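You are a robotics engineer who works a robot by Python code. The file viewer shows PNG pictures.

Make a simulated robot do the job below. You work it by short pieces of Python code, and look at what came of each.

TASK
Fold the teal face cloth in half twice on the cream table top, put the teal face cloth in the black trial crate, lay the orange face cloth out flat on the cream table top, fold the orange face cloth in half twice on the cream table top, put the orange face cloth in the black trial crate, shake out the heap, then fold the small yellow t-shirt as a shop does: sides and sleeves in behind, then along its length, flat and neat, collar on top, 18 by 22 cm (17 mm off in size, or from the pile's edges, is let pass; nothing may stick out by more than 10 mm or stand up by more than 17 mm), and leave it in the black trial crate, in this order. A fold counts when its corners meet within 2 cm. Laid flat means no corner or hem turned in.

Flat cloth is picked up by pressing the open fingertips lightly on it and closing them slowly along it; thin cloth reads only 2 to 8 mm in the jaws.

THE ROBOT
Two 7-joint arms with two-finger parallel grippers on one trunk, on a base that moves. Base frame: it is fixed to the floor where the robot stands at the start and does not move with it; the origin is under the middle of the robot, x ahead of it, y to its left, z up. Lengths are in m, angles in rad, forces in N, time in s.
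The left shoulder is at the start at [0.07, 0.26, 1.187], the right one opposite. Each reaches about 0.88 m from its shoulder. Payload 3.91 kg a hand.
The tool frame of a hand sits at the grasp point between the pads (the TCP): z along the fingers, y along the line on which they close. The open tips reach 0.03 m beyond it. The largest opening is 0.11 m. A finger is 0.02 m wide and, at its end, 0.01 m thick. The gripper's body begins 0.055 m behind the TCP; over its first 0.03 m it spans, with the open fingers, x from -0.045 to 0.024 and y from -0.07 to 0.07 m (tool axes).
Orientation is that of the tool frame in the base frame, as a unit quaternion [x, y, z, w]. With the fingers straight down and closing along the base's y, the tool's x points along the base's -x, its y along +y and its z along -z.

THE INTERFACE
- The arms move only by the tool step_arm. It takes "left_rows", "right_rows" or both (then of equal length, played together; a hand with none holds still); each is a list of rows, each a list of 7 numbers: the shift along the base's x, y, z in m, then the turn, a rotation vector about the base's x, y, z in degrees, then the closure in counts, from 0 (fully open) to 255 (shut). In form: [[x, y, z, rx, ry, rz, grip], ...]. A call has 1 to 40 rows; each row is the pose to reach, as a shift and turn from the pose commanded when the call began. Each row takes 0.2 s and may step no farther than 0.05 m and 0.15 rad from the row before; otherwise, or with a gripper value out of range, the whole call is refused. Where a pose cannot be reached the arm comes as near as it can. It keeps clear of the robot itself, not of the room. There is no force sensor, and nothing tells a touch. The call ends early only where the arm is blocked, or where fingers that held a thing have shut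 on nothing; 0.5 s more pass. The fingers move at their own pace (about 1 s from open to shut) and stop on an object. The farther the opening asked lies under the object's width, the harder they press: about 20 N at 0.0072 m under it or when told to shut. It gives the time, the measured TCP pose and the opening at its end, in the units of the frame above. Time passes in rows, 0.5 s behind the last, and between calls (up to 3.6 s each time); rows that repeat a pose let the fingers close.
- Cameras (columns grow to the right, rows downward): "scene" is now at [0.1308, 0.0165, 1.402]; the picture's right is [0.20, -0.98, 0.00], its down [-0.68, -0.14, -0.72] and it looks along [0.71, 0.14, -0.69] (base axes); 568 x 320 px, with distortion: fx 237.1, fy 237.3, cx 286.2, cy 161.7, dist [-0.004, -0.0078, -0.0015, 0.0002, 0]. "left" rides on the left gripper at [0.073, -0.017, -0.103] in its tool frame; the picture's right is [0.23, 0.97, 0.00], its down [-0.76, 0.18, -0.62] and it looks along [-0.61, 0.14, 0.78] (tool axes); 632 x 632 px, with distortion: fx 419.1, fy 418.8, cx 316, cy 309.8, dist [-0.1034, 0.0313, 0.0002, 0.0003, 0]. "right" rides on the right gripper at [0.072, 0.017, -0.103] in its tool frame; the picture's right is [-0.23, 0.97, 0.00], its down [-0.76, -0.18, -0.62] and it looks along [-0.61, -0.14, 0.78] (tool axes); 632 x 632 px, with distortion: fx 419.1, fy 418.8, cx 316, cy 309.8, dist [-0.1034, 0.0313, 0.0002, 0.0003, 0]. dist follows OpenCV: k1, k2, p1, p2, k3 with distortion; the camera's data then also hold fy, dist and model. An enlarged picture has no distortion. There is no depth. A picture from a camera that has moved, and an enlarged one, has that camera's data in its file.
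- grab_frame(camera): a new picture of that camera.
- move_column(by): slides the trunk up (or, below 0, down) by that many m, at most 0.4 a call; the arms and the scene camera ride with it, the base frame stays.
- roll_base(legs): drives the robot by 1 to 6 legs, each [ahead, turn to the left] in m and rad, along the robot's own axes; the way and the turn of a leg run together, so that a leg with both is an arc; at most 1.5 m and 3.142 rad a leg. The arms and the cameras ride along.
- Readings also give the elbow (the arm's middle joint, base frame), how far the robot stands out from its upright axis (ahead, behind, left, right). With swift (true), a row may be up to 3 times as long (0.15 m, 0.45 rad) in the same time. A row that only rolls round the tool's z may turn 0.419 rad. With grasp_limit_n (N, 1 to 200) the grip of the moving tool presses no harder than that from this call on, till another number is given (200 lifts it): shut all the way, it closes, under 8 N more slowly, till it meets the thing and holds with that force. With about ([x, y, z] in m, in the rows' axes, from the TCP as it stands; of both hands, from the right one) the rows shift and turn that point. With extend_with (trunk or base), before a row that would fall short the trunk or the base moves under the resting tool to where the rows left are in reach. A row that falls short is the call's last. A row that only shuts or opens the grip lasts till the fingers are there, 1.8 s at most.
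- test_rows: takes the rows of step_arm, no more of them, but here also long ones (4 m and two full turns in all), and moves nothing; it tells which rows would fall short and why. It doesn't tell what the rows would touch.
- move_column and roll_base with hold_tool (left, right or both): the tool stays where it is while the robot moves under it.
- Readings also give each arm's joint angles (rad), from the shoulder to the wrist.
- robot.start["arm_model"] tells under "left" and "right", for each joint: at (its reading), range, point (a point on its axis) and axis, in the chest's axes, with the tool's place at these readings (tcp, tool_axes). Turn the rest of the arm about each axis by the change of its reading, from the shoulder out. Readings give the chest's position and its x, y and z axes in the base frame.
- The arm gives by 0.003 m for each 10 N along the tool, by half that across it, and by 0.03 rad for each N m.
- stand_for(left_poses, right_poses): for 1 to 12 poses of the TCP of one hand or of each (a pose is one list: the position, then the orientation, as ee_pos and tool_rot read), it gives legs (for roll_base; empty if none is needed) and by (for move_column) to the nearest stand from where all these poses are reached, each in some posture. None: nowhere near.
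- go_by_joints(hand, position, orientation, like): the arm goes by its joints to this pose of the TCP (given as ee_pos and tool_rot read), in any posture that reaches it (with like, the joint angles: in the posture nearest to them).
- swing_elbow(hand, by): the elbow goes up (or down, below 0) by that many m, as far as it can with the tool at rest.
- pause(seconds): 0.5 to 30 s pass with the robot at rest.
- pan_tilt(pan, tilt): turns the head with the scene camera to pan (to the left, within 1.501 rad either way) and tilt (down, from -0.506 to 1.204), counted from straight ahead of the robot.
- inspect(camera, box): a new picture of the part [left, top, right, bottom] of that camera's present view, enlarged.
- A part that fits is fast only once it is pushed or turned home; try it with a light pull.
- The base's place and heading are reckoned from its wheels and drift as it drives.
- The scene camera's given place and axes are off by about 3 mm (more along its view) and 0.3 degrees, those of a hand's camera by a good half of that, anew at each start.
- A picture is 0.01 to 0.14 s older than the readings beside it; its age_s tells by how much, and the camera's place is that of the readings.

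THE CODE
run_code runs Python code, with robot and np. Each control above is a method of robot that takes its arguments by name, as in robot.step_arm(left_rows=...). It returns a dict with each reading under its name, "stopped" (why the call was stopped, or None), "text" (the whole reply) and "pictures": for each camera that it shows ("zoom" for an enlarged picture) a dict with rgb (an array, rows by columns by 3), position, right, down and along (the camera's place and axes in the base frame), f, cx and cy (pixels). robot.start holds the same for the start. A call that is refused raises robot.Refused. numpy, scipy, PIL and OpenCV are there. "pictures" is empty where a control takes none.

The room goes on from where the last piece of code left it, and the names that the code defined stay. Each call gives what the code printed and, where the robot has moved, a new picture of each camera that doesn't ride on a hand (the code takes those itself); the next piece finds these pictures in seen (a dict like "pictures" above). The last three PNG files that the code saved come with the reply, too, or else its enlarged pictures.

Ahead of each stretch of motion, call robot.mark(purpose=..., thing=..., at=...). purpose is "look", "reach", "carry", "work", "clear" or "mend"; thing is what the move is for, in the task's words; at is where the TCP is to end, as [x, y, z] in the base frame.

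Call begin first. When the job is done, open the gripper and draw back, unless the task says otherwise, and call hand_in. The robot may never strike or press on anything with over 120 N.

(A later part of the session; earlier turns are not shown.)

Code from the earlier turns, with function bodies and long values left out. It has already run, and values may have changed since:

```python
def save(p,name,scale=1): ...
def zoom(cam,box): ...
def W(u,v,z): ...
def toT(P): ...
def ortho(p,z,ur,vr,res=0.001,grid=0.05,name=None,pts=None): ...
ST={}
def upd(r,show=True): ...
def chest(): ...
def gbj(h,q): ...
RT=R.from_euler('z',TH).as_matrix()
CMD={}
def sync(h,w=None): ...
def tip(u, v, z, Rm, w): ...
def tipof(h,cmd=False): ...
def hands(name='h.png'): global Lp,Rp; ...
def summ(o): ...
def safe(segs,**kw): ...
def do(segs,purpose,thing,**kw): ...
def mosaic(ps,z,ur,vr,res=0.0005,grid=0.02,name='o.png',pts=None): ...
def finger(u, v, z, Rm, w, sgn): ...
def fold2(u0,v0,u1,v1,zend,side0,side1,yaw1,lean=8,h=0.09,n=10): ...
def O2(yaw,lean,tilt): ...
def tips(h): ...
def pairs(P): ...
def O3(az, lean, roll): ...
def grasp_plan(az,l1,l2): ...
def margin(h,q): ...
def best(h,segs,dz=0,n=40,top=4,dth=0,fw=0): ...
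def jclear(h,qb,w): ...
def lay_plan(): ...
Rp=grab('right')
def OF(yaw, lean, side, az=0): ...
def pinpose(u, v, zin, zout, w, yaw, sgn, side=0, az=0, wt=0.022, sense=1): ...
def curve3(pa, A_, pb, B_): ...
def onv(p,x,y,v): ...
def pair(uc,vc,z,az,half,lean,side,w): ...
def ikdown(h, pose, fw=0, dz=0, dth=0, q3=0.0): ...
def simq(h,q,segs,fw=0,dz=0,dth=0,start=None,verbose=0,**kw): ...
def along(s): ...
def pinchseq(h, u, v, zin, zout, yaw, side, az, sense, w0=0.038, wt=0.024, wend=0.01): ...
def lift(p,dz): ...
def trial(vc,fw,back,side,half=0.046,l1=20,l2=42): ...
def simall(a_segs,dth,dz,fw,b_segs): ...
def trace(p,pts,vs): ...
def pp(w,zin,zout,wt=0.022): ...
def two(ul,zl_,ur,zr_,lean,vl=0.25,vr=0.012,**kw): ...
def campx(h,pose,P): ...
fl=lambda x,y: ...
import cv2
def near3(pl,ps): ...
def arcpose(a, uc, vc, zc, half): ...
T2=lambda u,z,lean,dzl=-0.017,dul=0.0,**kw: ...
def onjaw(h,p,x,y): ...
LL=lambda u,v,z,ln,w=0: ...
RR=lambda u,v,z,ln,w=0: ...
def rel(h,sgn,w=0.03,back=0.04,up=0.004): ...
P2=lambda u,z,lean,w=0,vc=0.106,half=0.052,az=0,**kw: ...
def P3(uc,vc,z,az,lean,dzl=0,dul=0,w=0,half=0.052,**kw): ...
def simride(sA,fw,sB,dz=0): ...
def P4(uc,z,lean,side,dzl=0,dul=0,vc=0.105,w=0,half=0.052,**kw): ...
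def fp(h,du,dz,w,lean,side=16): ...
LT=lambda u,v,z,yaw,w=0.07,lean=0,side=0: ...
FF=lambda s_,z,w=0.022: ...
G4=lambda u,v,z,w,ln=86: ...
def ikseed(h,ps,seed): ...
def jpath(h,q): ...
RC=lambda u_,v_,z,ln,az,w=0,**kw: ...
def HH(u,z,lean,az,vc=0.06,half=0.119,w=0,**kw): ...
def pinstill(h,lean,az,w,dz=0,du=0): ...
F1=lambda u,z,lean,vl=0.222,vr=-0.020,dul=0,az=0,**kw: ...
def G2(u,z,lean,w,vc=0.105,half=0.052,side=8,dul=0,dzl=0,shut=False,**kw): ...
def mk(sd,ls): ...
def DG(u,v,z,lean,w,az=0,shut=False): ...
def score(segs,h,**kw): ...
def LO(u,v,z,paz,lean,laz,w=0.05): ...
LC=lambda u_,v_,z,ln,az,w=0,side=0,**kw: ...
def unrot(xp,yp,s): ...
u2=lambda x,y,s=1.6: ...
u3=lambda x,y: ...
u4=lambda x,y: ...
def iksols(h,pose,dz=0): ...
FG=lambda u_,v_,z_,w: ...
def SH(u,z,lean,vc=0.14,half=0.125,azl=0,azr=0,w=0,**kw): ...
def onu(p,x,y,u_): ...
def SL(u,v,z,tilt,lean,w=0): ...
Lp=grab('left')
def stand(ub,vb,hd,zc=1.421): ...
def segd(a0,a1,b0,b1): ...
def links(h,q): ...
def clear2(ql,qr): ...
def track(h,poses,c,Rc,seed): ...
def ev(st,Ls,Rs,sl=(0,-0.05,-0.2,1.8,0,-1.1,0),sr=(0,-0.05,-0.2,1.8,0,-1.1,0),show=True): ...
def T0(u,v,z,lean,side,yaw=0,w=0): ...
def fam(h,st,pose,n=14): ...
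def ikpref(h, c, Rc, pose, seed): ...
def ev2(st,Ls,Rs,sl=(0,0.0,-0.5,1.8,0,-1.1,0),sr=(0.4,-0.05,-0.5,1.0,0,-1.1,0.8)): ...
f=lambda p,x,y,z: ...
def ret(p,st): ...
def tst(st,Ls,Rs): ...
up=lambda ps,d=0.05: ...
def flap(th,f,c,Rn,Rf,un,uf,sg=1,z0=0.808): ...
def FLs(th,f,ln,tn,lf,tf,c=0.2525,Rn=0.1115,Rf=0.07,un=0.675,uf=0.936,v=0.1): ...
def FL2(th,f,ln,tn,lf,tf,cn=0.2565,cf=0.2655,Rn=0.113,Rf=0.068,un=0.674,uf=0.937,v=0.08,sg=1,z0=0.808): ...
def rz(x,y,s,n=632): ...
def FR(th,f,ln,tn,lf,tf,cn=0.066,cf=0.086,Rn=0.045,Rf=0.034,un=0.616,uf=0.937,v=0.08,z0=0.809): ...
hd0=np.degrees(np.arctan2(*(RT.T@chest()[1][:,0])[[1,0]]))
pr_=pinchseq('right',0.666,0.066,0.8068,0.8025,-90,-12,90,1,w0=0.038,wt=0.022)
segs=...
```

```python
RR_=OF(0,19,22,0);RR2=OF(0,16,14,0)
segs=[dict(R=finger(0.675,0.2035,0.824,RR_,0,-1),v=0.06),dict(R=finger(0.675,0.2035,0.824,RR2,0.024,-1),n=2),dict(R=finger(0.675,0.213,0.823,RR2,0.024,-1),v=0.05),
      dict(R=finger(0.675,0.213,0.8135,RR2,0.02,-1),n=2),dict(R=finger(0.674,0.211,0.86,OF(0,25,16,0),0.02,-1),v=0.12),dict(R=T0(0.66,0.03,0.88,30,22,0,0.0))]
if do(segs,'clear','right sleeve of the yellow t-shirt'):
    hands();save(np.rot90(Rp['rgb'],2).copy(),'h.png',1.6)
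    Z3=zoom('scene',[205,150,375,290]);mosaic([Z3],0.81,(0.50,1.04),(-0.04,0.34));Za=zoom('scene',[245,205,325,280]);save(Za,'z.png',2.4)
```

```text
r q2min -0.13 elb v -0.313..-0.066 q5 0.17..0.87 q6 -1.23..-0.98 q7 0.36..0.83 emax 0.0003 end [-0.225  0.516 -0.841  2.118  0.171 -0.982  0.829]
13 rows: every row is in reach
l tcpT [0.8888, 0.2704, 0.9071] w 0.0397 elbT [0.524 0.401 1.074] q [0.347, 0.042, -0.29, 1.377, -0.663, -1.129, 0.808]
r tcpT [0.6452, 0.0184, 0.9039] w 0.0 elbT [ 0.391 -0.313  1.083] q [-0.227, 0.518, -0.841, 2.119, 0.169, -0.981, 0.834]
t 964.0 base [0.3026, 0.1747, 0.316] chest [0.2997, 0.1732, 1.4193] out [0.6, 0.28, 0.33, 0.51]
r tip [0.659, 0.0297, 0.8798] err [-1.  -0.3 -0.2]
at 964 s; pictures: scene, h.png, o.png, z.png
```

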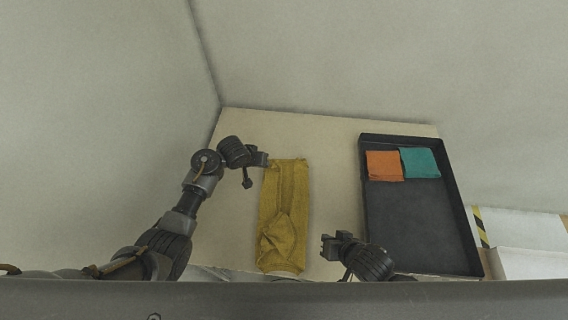

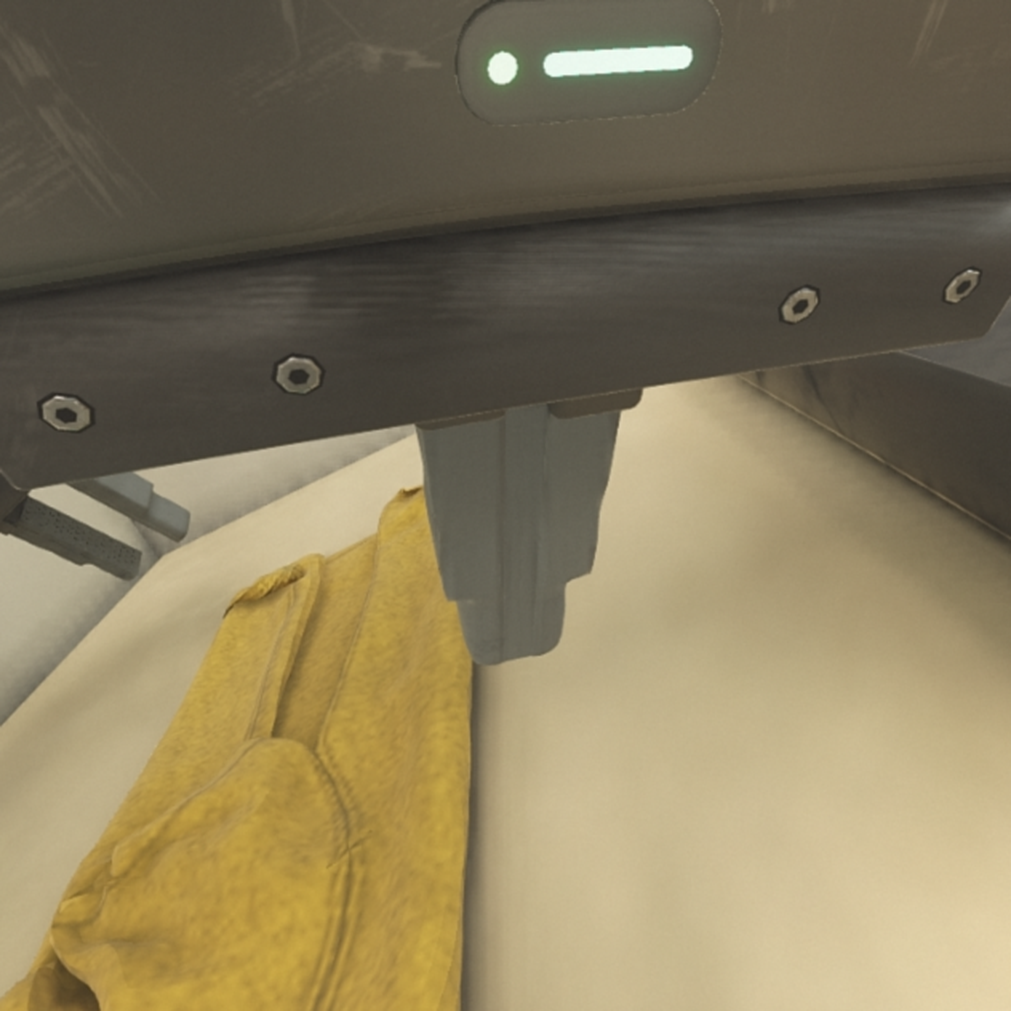

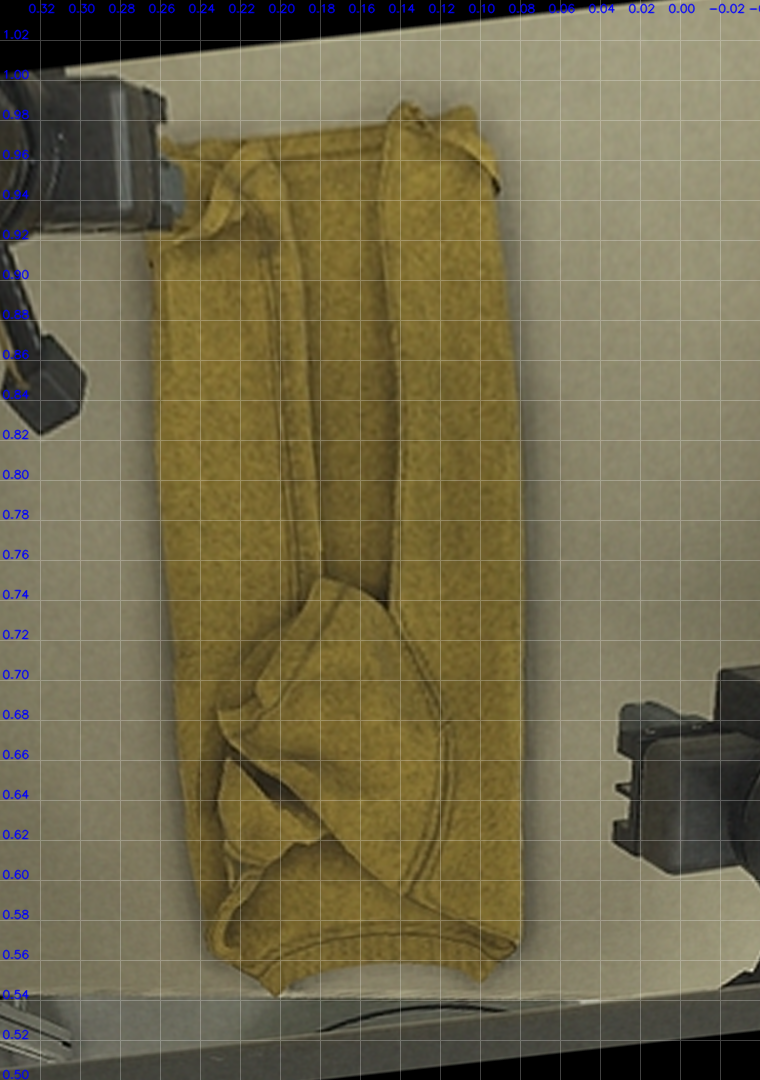

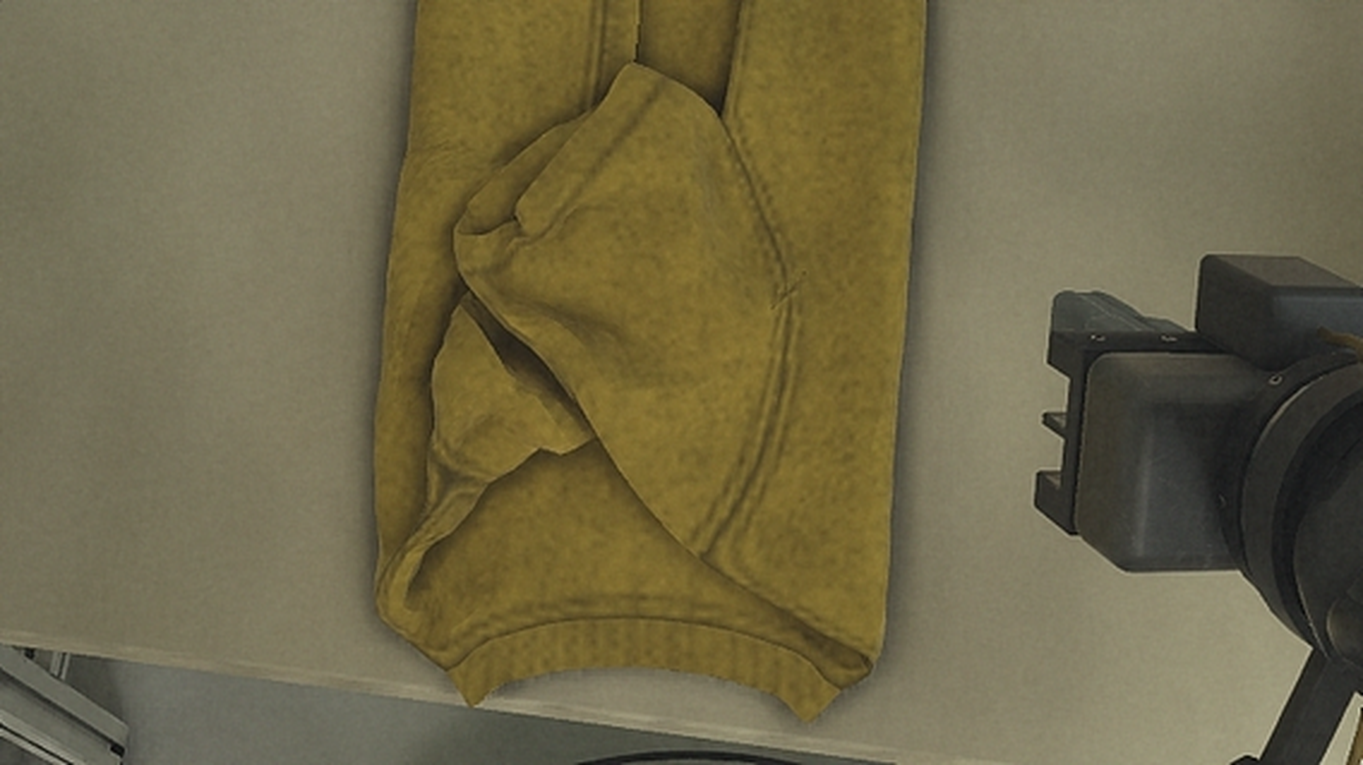

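```python
def _og(p,z,ur,vr,res,off=(0,0)):
    im=ortho(p,z,(ur[0]+off[0],ur[1]+off[0]),(vr[0]+off[1],vr[1]+off[1]),res=res,grid=0)
    n=(int(round((ur[1]-ur[0])/res)),int(round((vr[1]-vr[0])/res)));im=im[:n[0],:n[1]].astype(np.float32)
    yel=((im[...,0]-im[...,2])>0.5*im[...,0])&(im[...,0]>30)
    g=np.log(im[...,0]+im[...,1]+10);g=cv2.GaussianBlur(g,(0,0),0.0006/res)-cv2.GaussianBlur(g,(0,0),0.003/res)
    return g,yel
def sweep(a,b,ur,vr,zs,off=(0,0),res=0.0006,win=0.006):
    S=[];s=win/res
    for z in zs:
        A,ya=_og(a,z,ur,vr,res);B,yb=_og(b,z,ur,vr,res,off);m=(ya&yb).astype(np.float32)
        m=cv2.erode(m,np.ones((5,5),np.uint8));A=np.clip(A,-.08,.08)*m;B=np.clip(B,-.08,.08)*m
        g=lambda X:cv2.GaussianBlur(X,(0,0),s)
        S.append(g(A*B)/np.sqrt(g(A*A)*g(B*B)+1e-12)*(g(m)>0.45))
    S=np.array(S);return np.array(zs)[S.argmax(0)],S.max(0)
def hmap(a,b,ur,vr,off=(0,0),zs=np.arange(0.798,0.862,0.001),thr=0.4,name='hm.png',z0=0.8003,**kw):
    Zm,C=sweep(a,b,ur,vr,zs,off,**kw);res=kw.get('res',0.0006)
    col=cv2.applyColorMap(np.clip((Zm-z0)/0.05*255,0,255).astype(np.uint8),cv2.COLORMAP_TURBO)[...,::-1].copy();col[C<thr]=40
    col=cv2.resize(col,None,fx=2,fy=2,interpolation=cv2.INTER_NEAREST)
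    for u in np.arange(np.ceil(ur[0]/0.02)*0.02,ur[1],0.02):
        y=int((ur[1]-u)/res);cv2.putText(col,'%.2f'%u,(0,2*y+4),0,0.4,(255,255,255),1)
        for v in np.arange(np.ceil(vr[0]/0.02)*0.02,vr[1],0.02):
            x=int((vr[1]-v)/res);cv2.putText(col,'%.2f'%v,(2*x-14,10),0,0.4,(255,255,255),1)
            if 0<=y<Zm.shape[0] and 0<=x<Zm.shape[1] and C[y,x]>thr: cv2.putText(col,'%d'%round((Zm[y,x]-z0)*1000),(2*x-8,2*y+4),0,0.45,(0,0,0),1,cv2.LINE_AA)
    save(col,name);return Zm,C
Zs=zoom('scene',[235,205,330,259]);Rz=zoom('right',[300,0,632,332])
best_=[]
for dv in np.arange(-0.006,0.0061,0.001):
    Zm,C=sweep(Rz,Zs,(0.66,0.76),(0.07,0.2),np.arange(0.80,0.845,0.0015),(0,dv));best_.append((float(C.mean()),round(dv,4)))
print(sorted(best_)[::-1][:4]);dv=max(best_)[1]
_=hmap(Rz,Zs,(0.60,0.80),(0.04,0.28),(0,dv))
```

```text
[(0.4788583517074585, np.float64(0.004)), (0.4713134467601776, np.float64(0.005)), (0.4389684498310089, np.float64(0.003)), (0.4370756149291992, np.float64(0.006))]
at 964 s; pictures: hm.png
```

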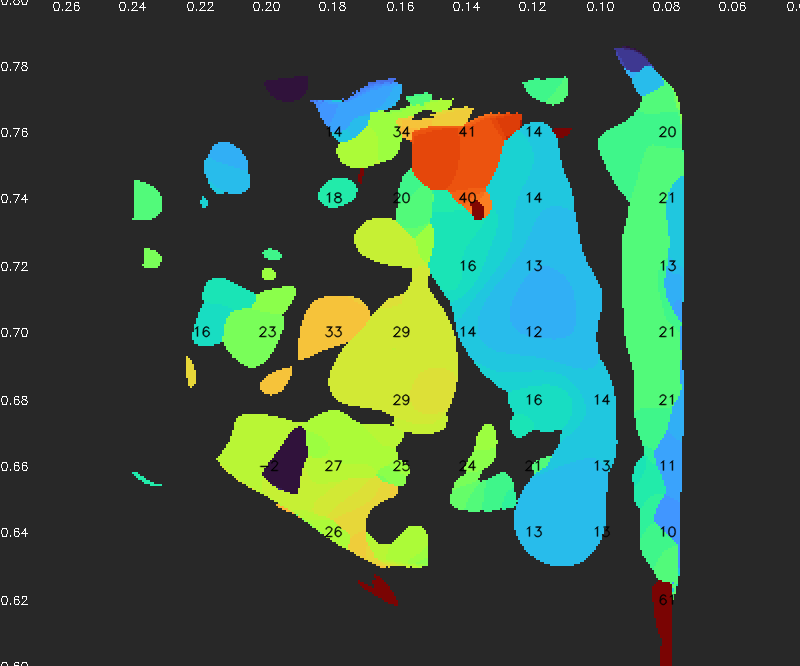

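```python
def pats(key,pts,w=0.02,lean=13,tilt=3,zup=0.84,yaw=0):
    s=[]
    for u,v,z in pts:
        s+=[{key:T0(u,v,zup,lean+3,tilt,yaw,w),'v':0.2},{key:T0(u,v,z,lean,tilt,yaw,w),'v':0.08},{key:T0(u,v,z,lean,tilt,yaw,w)},{key:T0(u,v,zup,lean+3,tilt,yaw,w),'v':0.15}]
    return s
segs=[dict(R=T0(0.70,0.13,0.865,24,12,0,0.02))]+pats('R',[(0.718,0.172,0.8135),(0.694,0.178,0.8135),(0.670,0.160,0.8125),(0.645,0.185,0.8125),(0.622,0.212,0.8115)],tilt=5)+[dict(R=T0(0.66,0.03,0.88,30,22,0,0.02))]
safe(segs)
```

```text
r q2min -0.08 elb v -0.342..-0.079 q5 0.31..1.05 q6 -1.53..-1.00 q7 0.44..0.97 emax 0.0003 end [ 0.004  0.641 -1.197  2.115  0.369 -0.995  0.969]
34 rows: every row is in reach
at 964 s; pictures: scene
```

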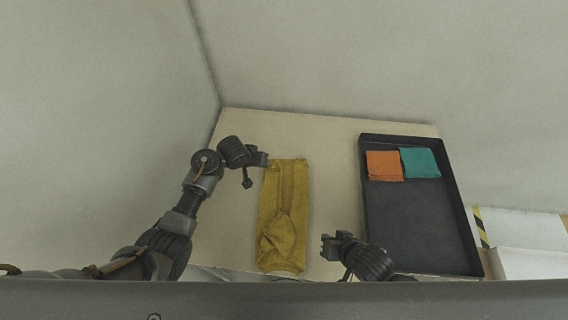

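```python
segs=[dict(R=T0(0.70,0.13,0.865,24,14,0,0.012))]+pats('R',[(0.718,0.172,0.8145),(0.694,0.180,0.8145),(0.672,0.158,0.8135),(0.646,0.183,0.8135),(0.625,0.212,0.8125)],tilt=10,lean=16,w=0.012)+[dict(R=T0(0.66,0.03,0.88,30,22,0,0.02))]
if do(segs,'work','pat the sleeves of the yellow t-shirt flat'):
    Zs=zoom('scene',[235,205,330,259]);Rz=zoom('right',[300,0,632,332])
    _=hmap(Rz,Zs,(0.60,0.80),(0.04,0.28),(0,0.0043),win=0.005);Za=zoom('scene',[245,205,325,280]);save(Za,'z.png',2.4)
```

```text
r q2min -0.03 elb v -0.344..-0.102 q5 0.26..0.90 q6 -1.40..-1.00 q7 0.56..0.99 emax 0.0003 end [ 0.044  0.653 -1.258  2.115  0.404 -0.999  0.986]
34 rows: every row is in reach
l tcpT [0.8888, 0.2716, 0.9068] w 0.0397 elbT [0.524 0.402 1.074] q [0.347, 0.044, -0.291, 1.375, -0.661, -1.129, 0.808]
r tcpT [0.6454, 0.0195, 0.9039] w 0.0198 elbT [ 0.479 -0.345  1.104] q [0.061, 0.661, -1.285, 2.114, 0.412, -0.995, 1.002]
t 971.5 base [0.3026, 0.1747, 0.316] chest [0.2995, 0.1749, 1.4198] out [0.6, 0.28, 0.33, 0.54]
r tip [0.6592, 0.0307, 0.8798] err [-0.8  0.7 -0.2]
at 972 s; pictures: scene, hm.png, z.png
```

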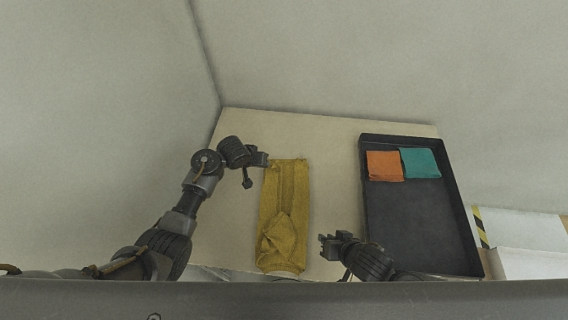

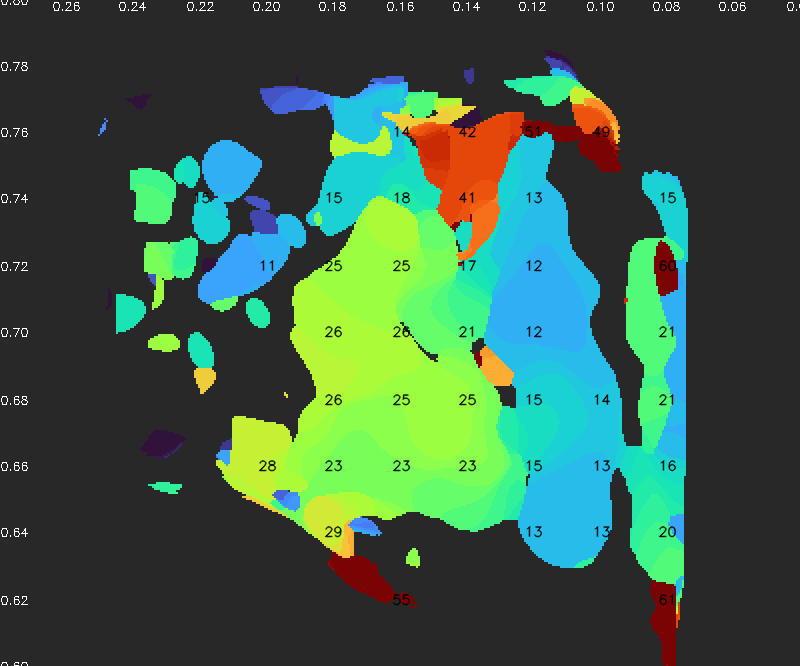

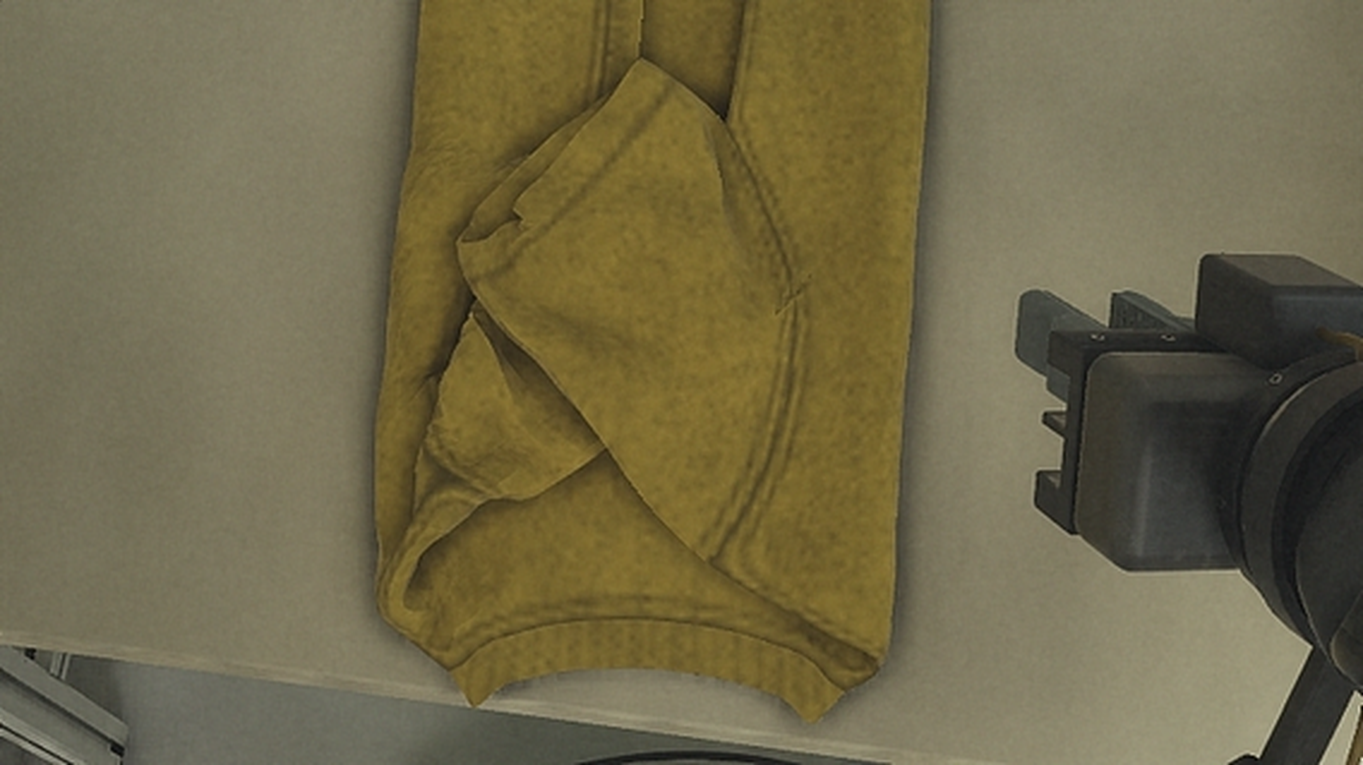

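```python
cT=toT(np.array(ST['chest position']));hd0=np.degrees(np.arctan2(*(RT.T@chest()[1][:,0])[[1,0]]));print(cT,hd0)
AZ=4
def hemp(zin=0.8105,zout=0.8030,side=13,uL=0.935,uR=0.945,vL=0.235,vR=0.121,w0=0.052,wt=0.036):
    return pinchseq('left',uL,vL,zin,zout,-90,-side,AZ,-1,w0=w0,wt=wt),pinchseq('right',uR,vR,zin,zout,90,side,AZ,-1,w0=w0,wt=wt)
pl_,pr_=hemp()
def HP(uL,z,lean,side=13,w=0,du=0.010,vc=0.178,half=0.057,dz=0):
    return dict(L=tip(uL,vc+half,z,OF(-90,lean,-side,AZ),w),R=tip(uL+du,vc-half,z+dz,OF(90,lean,side,AZ),w))
hov=HP(0.945,0.865,8,13,0.052)
for fw,dz in ((0,0),(0.055,0),(0,-0.08),(0.055,-0.05)):
    st=(cT[0]+fw,cT[1]+fw*0.11,hd0,cT[2]+dz)
    print(ev2(st,[hov['L'],pl_[0],pl_[-1]],[hov['R'],pr_[0],pr_[-1]],sl=(0.4,-0.1,0,1.0,0,-1.1,-1.5),sr=(0.4,-0.1,0,1.0,0,-1.1,-1.5))[1])
```

```text
[0.329 0.111 1.42 ] 6.530319996819154
(np.float64(0.32861146480925824), np.float64(0.11092684614606875), np.float64(6.530319996819154), np.float64(1.4198)) clr 0.059 | l e 0.066 q4 0.06..0.78 q5 -0.62..-0.39 q6 [-1.22 -1.04 -1.1 ] elb v0.36 z1.14 | r e 0.056 q4 0.06..0.86 q5 -0.58..-0.37 q6 [-1.25 -1.03 -1.09] elb v-0.06 z1.13
(np.float64(0.38361146480925823), np.float64(0.11697684614606875), np.float64(6.530319996819154), np.float64(1.4198)) clr 0.059 | l e 0.031 q4 0.41..1.09 q5 -0.78..-0.56 q6 [-1.36 -1.25 -1.28] elb v0.37 z1.10 | r e 0.015 q4 0.29..1.15 q5 -0.73..-0.57 q6 [-1.38 -1.14 -1.17] elb v-0.06 z1.09
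(np.float64(0.32861146480925824), np.float64(0.11092684614606875), np.float64(6.530319996819154), np.float64(1.3397999999999999)) clr 0.059 | l e 0.041 q4 0.08..0.91 q5 -1.12..-0.60 q6 [-1.39 -1.17 -1.21] elb v0.37 z1.08 | r e 0.030 q4 0.31..0.98 q5 -1.12..-0.62 q6 [-1.43 -1.33 -1.33] elb v-0.06 z1.07
(np.float64(0.38361146480925823), np.float64(0.11697684614606875), np.float64(6.530319996819154), np.float64(1.3698)) clr 0.056 | l e 0.011 q4 0.23..1.16 q5 -1.12..-0.84 q6 [-1.43 -1.12 -1.17] elb v0.37 z1.06 | r e 0.009 q4 0.42..1.21 q5 -1.12..-0.85 q6 [-1.45 -1.24 -1.31] elb v-0.06 z1.06
at 972 s; pictures: none, as the robot has not moved
```

```python
pl_,pr_=hemp(zin=0.8098,uL=0.902,uR=0.912,vL=0.233,vR=0.119,wt=0.038)
hov=HP(0.912,0.865,8,13,0.052)
for fw,dz in ((0.04,0),(0.055,0),(0.04,-0.04),(0.055,-0.03)):
    st=(cT[0]+fw,cT[1]+fw*0.11,hd0,cT[2]+dz)
    print(fw,dz,ev2(st,[hov['L'],pl_[0],pl_[-1]],[hov['R'],pr_[0],pr_[-1]],sl=(0.4,-0.1,0,1.0,0,-1.1,-1.5),sr=(0.4,-0.1,0,1.0,0,-1.1,-1.5))[1][100:])
```

```text
0.04 0 float64(1.4198)) clr 0.059 | l e 0.007 q4 0.27..1.17 q5 -0.86..-0.70 q6 [-1.39 -1.05 -1.09] elb v0.36 z1.09 | r e 0.000 q4 0.29..1.22 q5 -0.81..-0.67 q6 [-1.4  -1.07 -1.13] elb v-0.06 z1.09
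0.055 0 .float64(1.4198)) clr 0.059 | l e 0.000 q4 0.38..1.23 q5 -0.94..-0.73 q6 [-1.41 -1.13 -1.2 ] elb v0.36 z1.09 | r e 0.000 q4 0.53..1.27 q5 -0.87..-0.73 q6 [-1.42 -1.21 -1.29] elb v-0.06 z1.08
0.04 -0.04 float64(1.3798)) clr 0.056 | l e 0.011 q4 0.47..1.23 q5 -1.12..-0.88 q6 [-1.44 -1.24 -1.32] elb v0.36 z1.06 | r e 0.009 q4 0.56..1.27 q5 -1.12..-0.93 q6 [-1.45 -1.27 -1.35] elb v-0.06 z1.06
0.055 -0.03 .float64(1.3898)) clr 0.056 | l e 0.010 q4 0.55..1.27 q5 -1.12..-0.92 q6 [-1.44 -1.26 -1.34] elb v0.36 z1.06 | r e 0.008 q4 0.63..1.31 q5 -1.12..-0.95 q6 [-1.45 -1.28 -1.36] elb v-0.06 z1.06
at 972 s; pictures: none, as the robot has not moved
```

```python
for side,half,zin,zout in((8,0.064,0.8085,0.8022),(4,0.068,0.808,0.8017),(6,0.066,0.8075,0.802)):
  pl_,pr_=hemp(zin=zin,zout=zout,side=side,uL=0.902,uR=0.912,vL=0.176+half,vR=0.176-half,wt=0.038)
  hov=HP(0.912,0.855,8,side,0.052,half=half,vc=0.176)
  for fw,dz in ((0.035,0),(0.055,0),(0.055,-0.02)):
    st=(cT[0]+fw,cT[1]+fw*0.11,hd0,cT[2]+dz)
    print(side,fw,dz,ev2(st,[hov['L'],pl_[0],pl_[-1]],[hov['R'],pr_[0],pr_[-1]],sl=(0.4,-0.1,0,1.0,0,-1.1,-1.5),sr=(0.4,-0.1,0,1.0,0,-1.1,-1.5))[1].split(')) ')[1])
```

```text
8 0.035 0 clr 0.056 | l e 0.013 q4 0.32..1.17 q5 -0.77..-0.54 q6 [-1.42 -1.15 -1.12] elb v0.36 z1.09 | r e 0.004 q4 0.32..1.22 q5 -0.76..-0.45 q6 [-1.44 -1.08 -1.13] elb v-0.06 z1.08
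8 0.055 0 clr 0.056 | l e 0.001 q4 0.34..1.26 q5 -0.88..-0.57 q6 [-1.46 -1.09 -1.15] elb v0.36 z1.08 | r e 0.000 q4 0.56..1.31 q5 -0.78..-0.45 q6 [-1.47 -1.25 -1.33] elb v-0.06 z1.07
8 0.055 -0.02 clr 0.056 | l e 0.000 q4 0.56..1.27 q5 -0.91..-0.79 q6 [-1.5  -1.29 -1.36] elb v0.36 z1.07 | r e 0.000 q4 0.64..1.32 q5 -0.93..-0.81 q6 [-1.52 -1.32 -1.4 ] elb v-0.06 z1.06
4 0.035 0 clr 0.050 | l e 0.020 q4 0.37..1.19 q5 -0.78..-0.29 q6 [-1.46 -1.22 -1.15] elb v0.35 z1.09 | r e 0.007 q4 0.36..1.24 q5 -0.78..-0.15 q6 [-1.48 -1.12 -1.16] elb v-0.06 z1.08
4 0.055 0 clr 0.050 | l e 0.004 q4 0.39..1.29 q5 -0.84..-0.20 q6 [-1.5  -1.13 -1.19] elb v0.36 z1.08 | r e 0.000 q4 0.53..1.32 q5 -0.78..0.00 q6 [-1.51 -1.26 -1.34] elb v-0.06 z1.07
4 0.055 -0.02 clr 0.050 | l e 0.000 q4 0.51..1.33 q5 -0.91..-0.48 q6 [-1.56 -1.27 -1.35] elb v0.36 z1.06 | r e 0.000 q4 0.65..1.39 q5 -0.92..-0.01 q6 [-1.57 -1.36 -1.41] elb v-0.06 z1.05
6 0.035 0 clr 0.053 | l e 0.010 q4 0.35..1.19 q5 -0.77..-0.43 q6 [-1.44 -1.12 -1.13] elb v0.35 z1.09 | r e 0.004 q4 0.34..1.23 q5 -0.77..-0.31 q6 [-1.46 -1.09 -1.15] elb v-0.06 z1.08
6 0.055 0 clr 0.053 | l e 0.000 q4 0.42..1.28 q5 -0.85..-0.41 q6 [-1.48 -1.15 -1.23] elb v0.36 z1.08 | r e 0.000 q4 0.61..1.32 q5 -0.75..-0.24 q6 [-1.49 -1.28 -1.36] elb v-0.06 z1.07
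6 0.055 -0.02 clr 0.053 | l e 0.000 q4 0.60..1.29 q5 -0.89..-0.76 q6 [-1.53 -1.31 -1.38] elb v0.36 z1.06 | r e 0.000 q4 0.70..1.35 q5 -0.90..-0.59 q6 [-1.55 -1.37 -1.42] elb v-0.06 z1.06
at 972 s; pictures: none, as the robot has not moved
```

```python
upd(robot.swing_elbow(hand='right',by=-0.1),False);sync('right')
segs=[dict(R=T0(0.676,0.13,0.862,24,14,0,0.012)),dict(R=T0(0.676,0.162,0.838,19,10,0,0.012),v=0.15),dict(R=T0(0.676,0.162,0.8135,17,10,0,0.012),v=0.08),
      dict(R=T0(0.643,0.160,0.8135,17,10,0,0.012),v=0.05),dict(R=T0(0.643,0.160,0.85,23,10,0,0.012),v=0.12),dict(R=T0(0.74,0.07,0.875,25,10,35,0.03))]
if do(segs,'work','slide the yellow t-shirt to the table edge'):
    Z3=zoom('scene',[205,150,375,290]);mosaic([Z3],0.81,(0.48,1.02),(-0.04,0.34))
```

```text
r q2min -0.03 elb v -0.248..-0.104 q5 0.27..1.27 q6 -1.33..-1.08 q7 -0.16..0.60 emax 0.0003 end [ 0.004  0.23  -0.874  1.916  0.526 -1.326 -0.157]
18 rows: every row is in reach
l tcpT [0.8887, 0.2709, 0.9071] w 0.0397 elbT [0.524 0.402 1.075] q [0.347, 0.044, -0.291, 1.375, -0.66, -1.127, 0.806]
r tcpT [0.7273, 0.0646, 0.9023] w 0.0298 elbT [ 0.455 -0.2    1.046] q [0.002, 0.227, -0.873, 1.915, 0.543, -1.325, -0.176]
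t 977.0 base [0.3026, 0.1747, 0.316] chest [0.2994, 0.1739, 1.4203] out [0.6, 0.28, 0.33, 0.39]
r tip [0.7398, 0.0697, 0.8755] err [-0.2 -0.3  0.5]
at 977 s; pictures: scene, o.png
```

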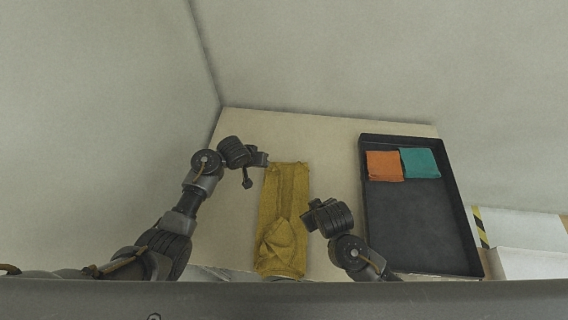

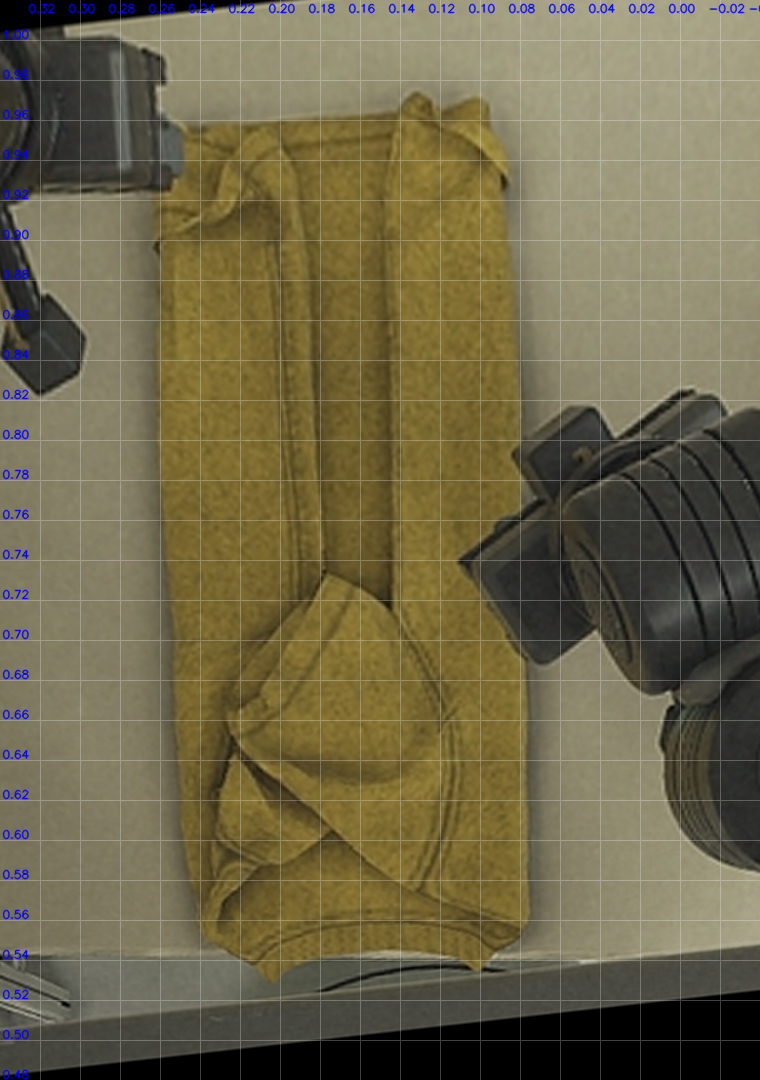

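```python
segs=[dict(R=T0(0.60,0.15,0.855,28,12,0,0.0)),dict(R=T0(0.586,0.163,0.828,24,9,0,0.0),v=0.12),dict(R=T0(0.586,0.163,0.8048,22,8,0,0.0),v=0.06),
      dict(R=T0(0.565,0.162,0.8048,22,8,0,0.0),v=0.04),dict(R=T0(0.565,0.162,0.845,28,10,0,0.0),v=0.12),dict(R=T0(0.72,0.06,0.875,27,10,35,0.03))]
if do(segs,'work','slide the yellow t-shirt to the table edge'):
    Z3=zoom('scene',[205,150,375,290]);mosaic([Z3],0.81,(0.48,1.02),(-0.04,0.34))
```

```text
r q2min 0.01 elb v -0.227..-0.119 q5 0.71..1.44 q6 -1.30..-0.97 q7 -0.27..0.27 emax 0.0003 end [ 0.02   0.309 -1.028  1.958  0.71  -1.285 -0.183]
19 rows: every row is in reach
l tcpT [0.8886, 0.271, 0.907] w 0.0397 elbT [0.524 0.402 1.074] q [0.347, 0.044, -0.291, 1.375, -0.66, -1.127, 0.808]
r tcpT [0.7062, 0.0545, 0.9022] w 0.0301 elbT [ 0.426 -0.193  1.044] q [-0.072, 0.199, -0.897, 1.955, 0.84, -1.253, -0.48]
t 981.6 base [0.3025, 0.1747, 0.316] chest [0.2994, 0.1739, 1.42] out [0.6, 0.28, 0.33, 0.38]
r tip [0.7196, 0.0597, 0.8758] err [-0.4 -0.3  0.8]
at 982 s; pictures: scene, o.png
```

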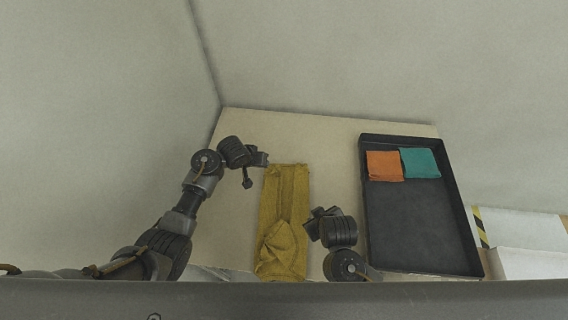

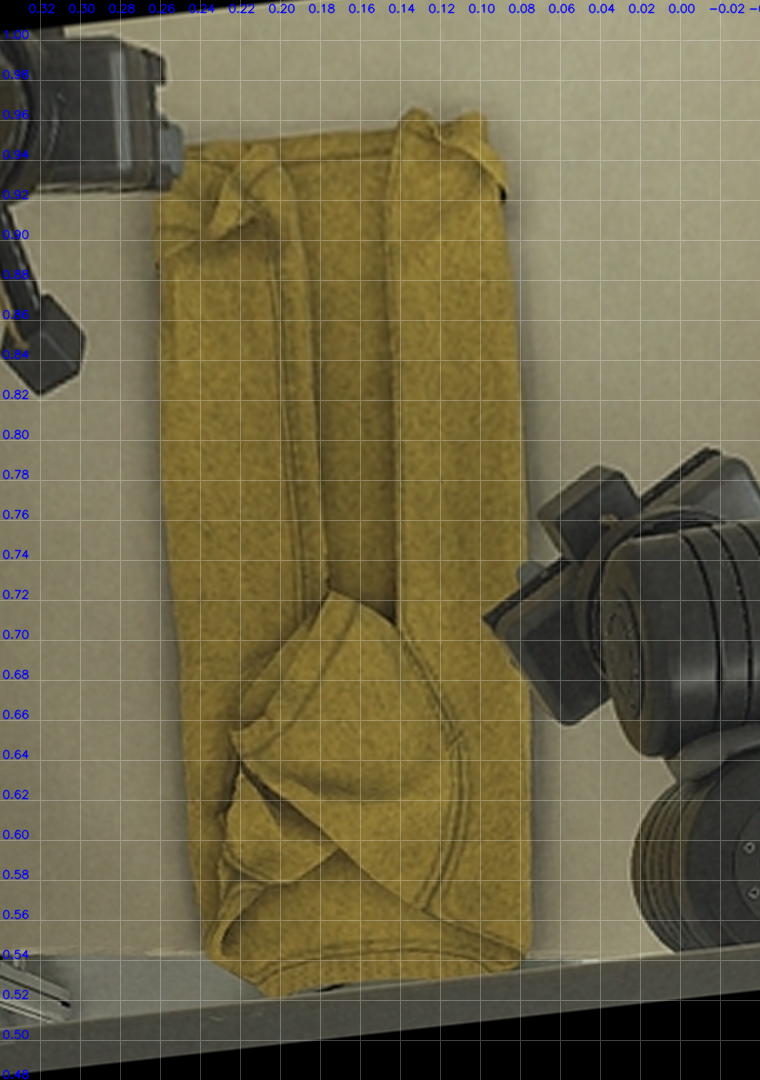

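```python
st=(cT[0]+0.06,cT[1]+0.0068,hd0,cT[2])
hov=HP(0.915,0.862,12,8,0.046,half=0.064,vc=0.174)
sA=[dict(L=tip(0.87,0.27,0.88,OF(-45,20,-12,0),0.046),R=T0(0.80,0.07,0.875,22,10,62,0.046)),dict(L=ret(hov['L'],st),R=ret(hov['R'],st))]
pl_,pr_=hemp(zin=0.8085,zout=0.8022,side=8,uL=0.911,uR=0.920,vL=0.238,vR=0.112,w0=0.046,wt=0.038)
sB=[dict(L=lift(pl_[0],0.025),R=lift(pr_[0],0.025))]+[dict(L=a,R=b) for a,b in zip(pl_,pr_)]
safe(sA)
for dz in (0,-0.025): _=simride(sA,0.06,sB,dz)
```

```text
l q2min 0.06 elb v 0.408..0.439 q5 -1.15..-0.73 q6 -1.12..-1.08 q7 0.15..0.76 emax 0.0000 end [ 0.587  0.112 -0.691  1.215 -1.148 -1.081  0.151]
   r q2min -0.12 elb v -0.185..-0.071 q5 -0.16..0.69 q6 -1.45..-1.27 q7 -1.07..-0.48 emax 0.0002 end [ 0.258 -0.124 -0.293  1.417 -0.156 -1.455 -1.075]
12 rows: every row is in reach
   l q2min 0.06 elb v 0.408..0.439 q5 -1.15..-0.73 q6 -1.12..-1.08 q7 0.15..0.76 emax 0.0000 end [ 0.587  0.112 -0.691  1.215 -1.148 -1.081  0.151]
   r q2min -0.12 elb v -0.185..-0.071 q5 -0.15..0.69 q6 -1.45..-1.27 q7 -1.08..-0.48 emax 0.0002 end [ 0.258 -0.125 -0.293  1.417 -0.154 -1.455 -1.076]
fw 0.06 dz 0
   l q2min -0.18 elb v 0.341..0.413 q5 -1.20..-0.63 q6 -1.03..-0.89 q7 -0.74..0.12 emax 0.0003 end [ 0.923 -0.169 -0.497  0.065 -0.841 -0.892 -0.493]
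   r q2min -0.22 elb v -0.045..-0.024 q5 -0.18..-0.16 q6 -1.53..-1.41 q7 -1.17..-1.11 emax 0.0002 end [ 0.532 -0.221 -0.064  0.793 -0.174 -1.476 -1.164]
   l q2min 0.06 elb v 0.408..0.439 q5 -1.15..-0.73 q6 -1.12..-1.08 q7 0.15..0.76 emax 0.0000 end [ 0.587  0.112 -0.691  1.215 -1.148 -1.081  0.151]
   r q2min -0.12 elb v -0.185..-0.071 q5 -0.15..0.69 q6 -1.45..-1.27 q7 -1.08..-0.48 emax 0.0002 end [ 0.258 -0.125 -0.293  1.417 -0.154 -1.455 -1.076]
fw 0.06 dz -0.025
   l q2min -0.15 elb v 0.348..0.413 q5 -1.26..-0.93 q6 -1.05..-0.88 q7 -0.41..0.15 emax 0.0003 end [ 0.908 -0.114 -0.62   0.266 -1.107 -0.877 -0.173]
   r q2min -0.23 elb v -0.044..-0.021 q5 -0.19..-0.17 q6 -1.61..-1.52 q7 -1.17..-1.11 emax 0.0002 end [ 0.503 -0.231 -0.056  0.924 -0.179 -1.58  -1.161]
at 982 s; pictures: scene
```

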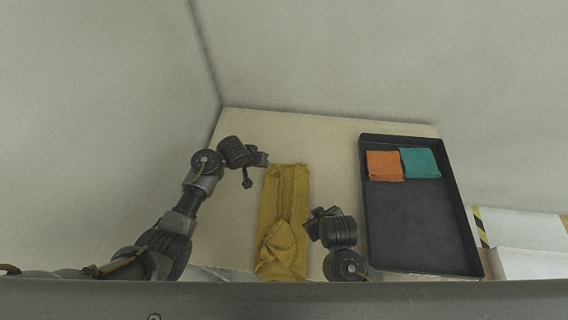

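```python
robot.mark(purpose='reach',thing='hem of the yellow t-shirt',at=hov['L'][0].tolist())
upd(robot.swing_elbow(hand='left',by=-0.1));sync('left')
safe(sA)
_=simride(sA,0.06,sB,0)
```

```text
l tcpT [0.8886, 0.27, 0.9069] w 0.0397 elbT [0.514 0.378 1.069] q [0.311, -0.021, -0.202, 1.388, -0.569, -1.171, 0.628]
r tcpT [0.7063, 0.0537, 0.9021] w 0.0301 elbT [ 0.425 -0.193  1.044] q [-0.073, 0.199, -0.895, 1.955, 0.84, -1.251, -0.478]
t 982.3 base [0.3026, 0.1747, 0.316] chest [0.2999, 0.1726, 1.42] out [0.6, 0.28, 0.32, 0.38]
   l q2min -0.01 elb v 0.383..0.415 q5 -1.12..-0.65 q6 -1.18..-1.18 q7 0.01..0.58 emax 0.0000 end [ 0.523  0.07  -0.555  1.227 -1.117 -1.175  0.009]
   r q2min -0.12 elb v -0.186..-0.072 q5 -0.15..0.70 q6 -1.45..-1.27 q7 -1.08..-0.48 emax 0.0002 end [ 0.259 -0.125 -0.297  1.416 -0.147 -1.455 -1.079]
12 rows: every row is in reach
   l q2min -0.01 elb v 0.383..0.415 q5 -1.12..-0.65 q6 -1.18..-1.18 q7 0.01..0.58 emax 0.0000 end [ 0.523  0.07  -0.555  1.227 -1.117 -1.175  0.009]
   r q2min -0.12 elb v -0.186..-0.072 q5 -0.15..0.70 q6 -1.45..-1.27 q7 -1.08..-0.48 emax 0.0002 end [ 0.259 -0.125 -0.297  1.416 -0.146 -1.455 -1.08 ]
fw 0.06 dz 0
   l q2min -0.17 elb v 0.343..0.400 q5 -1.17..-0.64 q6 -1.15..-0.94 q7 -0.73..-0.02 emax 0.0003 end [ 0.889 -0.149 -0.476  0.149 -0.868 -0.94  -0.465]
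   r q2min -0.22 elb v -0.046..-0.024 q5 -0.18..-0.16 q6 -1.53..-1.41 q7 -1.18..-1.12 emax 0.0002 end [ 0.532 -0.223 -0.066  0.792 -0.167 -1.476 -1.167]
at 982 s; pictures: scene
```

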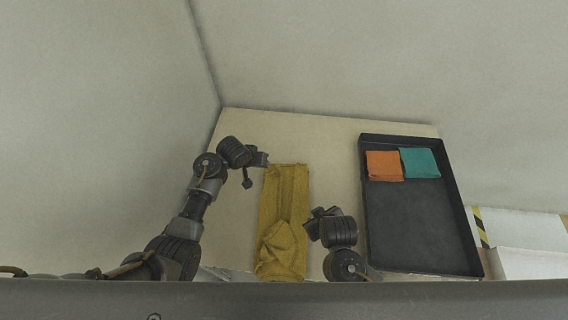

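```python
hov=HP(0.915,0.868,14,8,0.046,half=0.064,vc=0.174)
pLh=ret(hov['L'],st);pRh=ret(hov['R'],st)
q,e=ikseed('left',pLh,[0.26,-0.11,-0.25,1.42,-0.15,-1.42,-1.1]);print(q.round(2),e);jpath('left',q)
c_,Rc_=stand(*st)
for x in track('left',[hov['L'],lift(pl_[0],0.025)]+pl_,c_,Rc_,q): print(x[0].round(2),round(x[1],4),x[2].round(3))
```

```text
[ 0.26 -0.13 -0.29  1.42 -0.19 -1.44 -1.13] 1.1293831879809853e-05
  tip min [0.855 0.229 0.868] max [0.901 0.264 0.881] elb v 0.331 0.377
[ 0.26 -0.13 -0.29  1.42 -0.19 -1.44 -1.13] 0.0 [0.56  0.34  1.066]
[ 0.59 -0.23 -0.08  0.77 -0.2  -1.49 -1.21] 0.0 [0.668 0.323 1.131]
[ 0.64 -0.22 -0.09  0.6  -0.18 -1.37 -1.22] 0.0003 [0.68  0.326 1.142]
[ 0.65 -0.22 -0.08  0.58 -0.18 -1.38 -1.22] 0.0003 [0.684 0.326 1.145]
[ 0.64 -0.22 -0.08  0.6  -0.18 -1.4  -1.22] 0.0002 [0.68  0.326 1.142]
[ 0.62 -0.22 -0.08  0.64 -0.19 -1.42 -1.22] 0.0002 [0.675 0.325 1.137]
[ 0.6  -0.22 -0.08  0.68 -0.19 -1.44 -1.21] 0.0002 [0.669 0.325 1.132]
[ 0.58 -0.22 -0.08  0.71 -0.2  -1.45 -1.21] 0.0002 [0.664 0.324 1.128]
[ 0.58 -0.22 -0.08  0.71 -0.2  -1.45 -1.21] 0.0002 [0.664 0.324 1.128]
at 982 s; pictures: none, as the robot has not moved
```

```python
gbj('left',q);sync('left',0.04)
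segs=[dict(R=T0(0.80,0.07,0.875,22,10,62,0.046)),dict(R=pRh,L=[CMD['left'][0],CMD['left'][1],0.046])]
if do(segs,'reach','hem of the yellow t-shirt'):
    r=upd(robot.roll_base(legs=[[0.06,0]]));sync('left');sync('right');print(r['text'][:300])
    print(toT(np.array(ST['chest position'])),tipof('left'),tipof('right'))
    hands();save(np.hstack([np.rot90(Lp['rgb'],1),np.rot90(Rp['rgb'],-1)]),'h.png')
    mosaic([Lp,Rp],0.808,(0.84,1.0),(0.04,0.30),res=0.0003)
```

```text
l tcpT [0.8478, 0.2325, 0.8977] w 0.0397 elbT [0.501 0.335 1.067] q [0.267, -0.124, -0.298, 1.421, -0.223, -1.436, -1.089]
r tcpT [0.7062, 0.0544, 0.9019] w 0.0301 elbT [ 0.425 -0.192  1.044] q [-0.073, 0.197, -0.895, 1.955, 0.838, -1.25, -0.478]
t 985.2 base [0.3026, 0.1747, 0.316] chest [0.2998, 0.1737, 1.4201] out [0.57, 0.28, 0.32, 0.38]
   l q2min -0.13 elb v 0.335..0.335 q5 -0.22..-0.22 q6 -1.44..-1.44 q7 -1.09..-1.09 emax 0.0000 end [ 0.267 -0.125 -0.297  1.421 -0.224 -1.437 -1.09 ]
   r q2min -0.11 elb v -0.182..-0.078 q5 -0.15..0.63 q6 -1.44..-1.28 q7 -1.06..-0.49 emax 0.0002 end [ 0.243 -0.107 -0.318  1.458 -0.152 -1.444 -1.059]
9 rows: every row is in reach
l tcpT [0.8477, 0.2328, 0.8972] w 0.0468 elbT [0.502 0.336 1.067] q [0.267, -0.124, -0.298, 1.419, -0.223, -1.435, -1.087]
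r tcpT [0.8571, 0.0966, 0.8976] w 0.0459 elbT [ 0.54  -0.079  1.063] q [0.243, -0.105, -0.318, 1.463, -0.169, -1.445, -1.047]
t 987.7 base [0.3025, 0.1747, 0.316] chest [0.2993, 0.1735, 1.4201] out [0.57, 0.28, 0.32, 0.32]
l tip [0.8553, 0.2292, 0.8684] err [ 0.   0.4 -0.5]
r tip [0.864, 0.1013, 0.8688] err [-0.9 -0.   0.6]
l tcpT [0.9058, 0.2404, 0.8977] w 0.0468 elbT [0.559 0.342 1.067] q [0.269, -0.124, -0.298, 1.417, -0.223, -1.435, -1.087]
r tcpT [0.9153, 0.1041, 0.8979] w 0.0459 elbT [ 0.599 -0.071  1.063] q [0.243, -0.105, -0.318, 1.463, -0.169, -1.445, -1.045]
t 989.3 base [0.3565, 0.1903, 0.315] chest [0.3543, 0.1917, 1.4201] out [0.57, 0.28, 0.32, 0.32]
time_s: 989.3
left_ee_pos: [0.8387, 0.4181, 0.8977]
left_tool_rot: [0.603, 0.785, 0.057, 0.128]
left_gripper_width: 0.0468
left_joint angles: [0.269, -0.124, -0.298, 1.417, -0.223, -1.435, -1.087]
left_elbow: [0.479, 0.448, 1.067]
right_ee_pos: [0.8755, 0.2865, 0.8979]
right_tool_rot: [0.795, -0.589
[0.386 0.116 1.42 ] [0.913 0.237 0.869] [0.922 0.109 0.869]
at 989 s; pictures: scene, h.png, o.png
```

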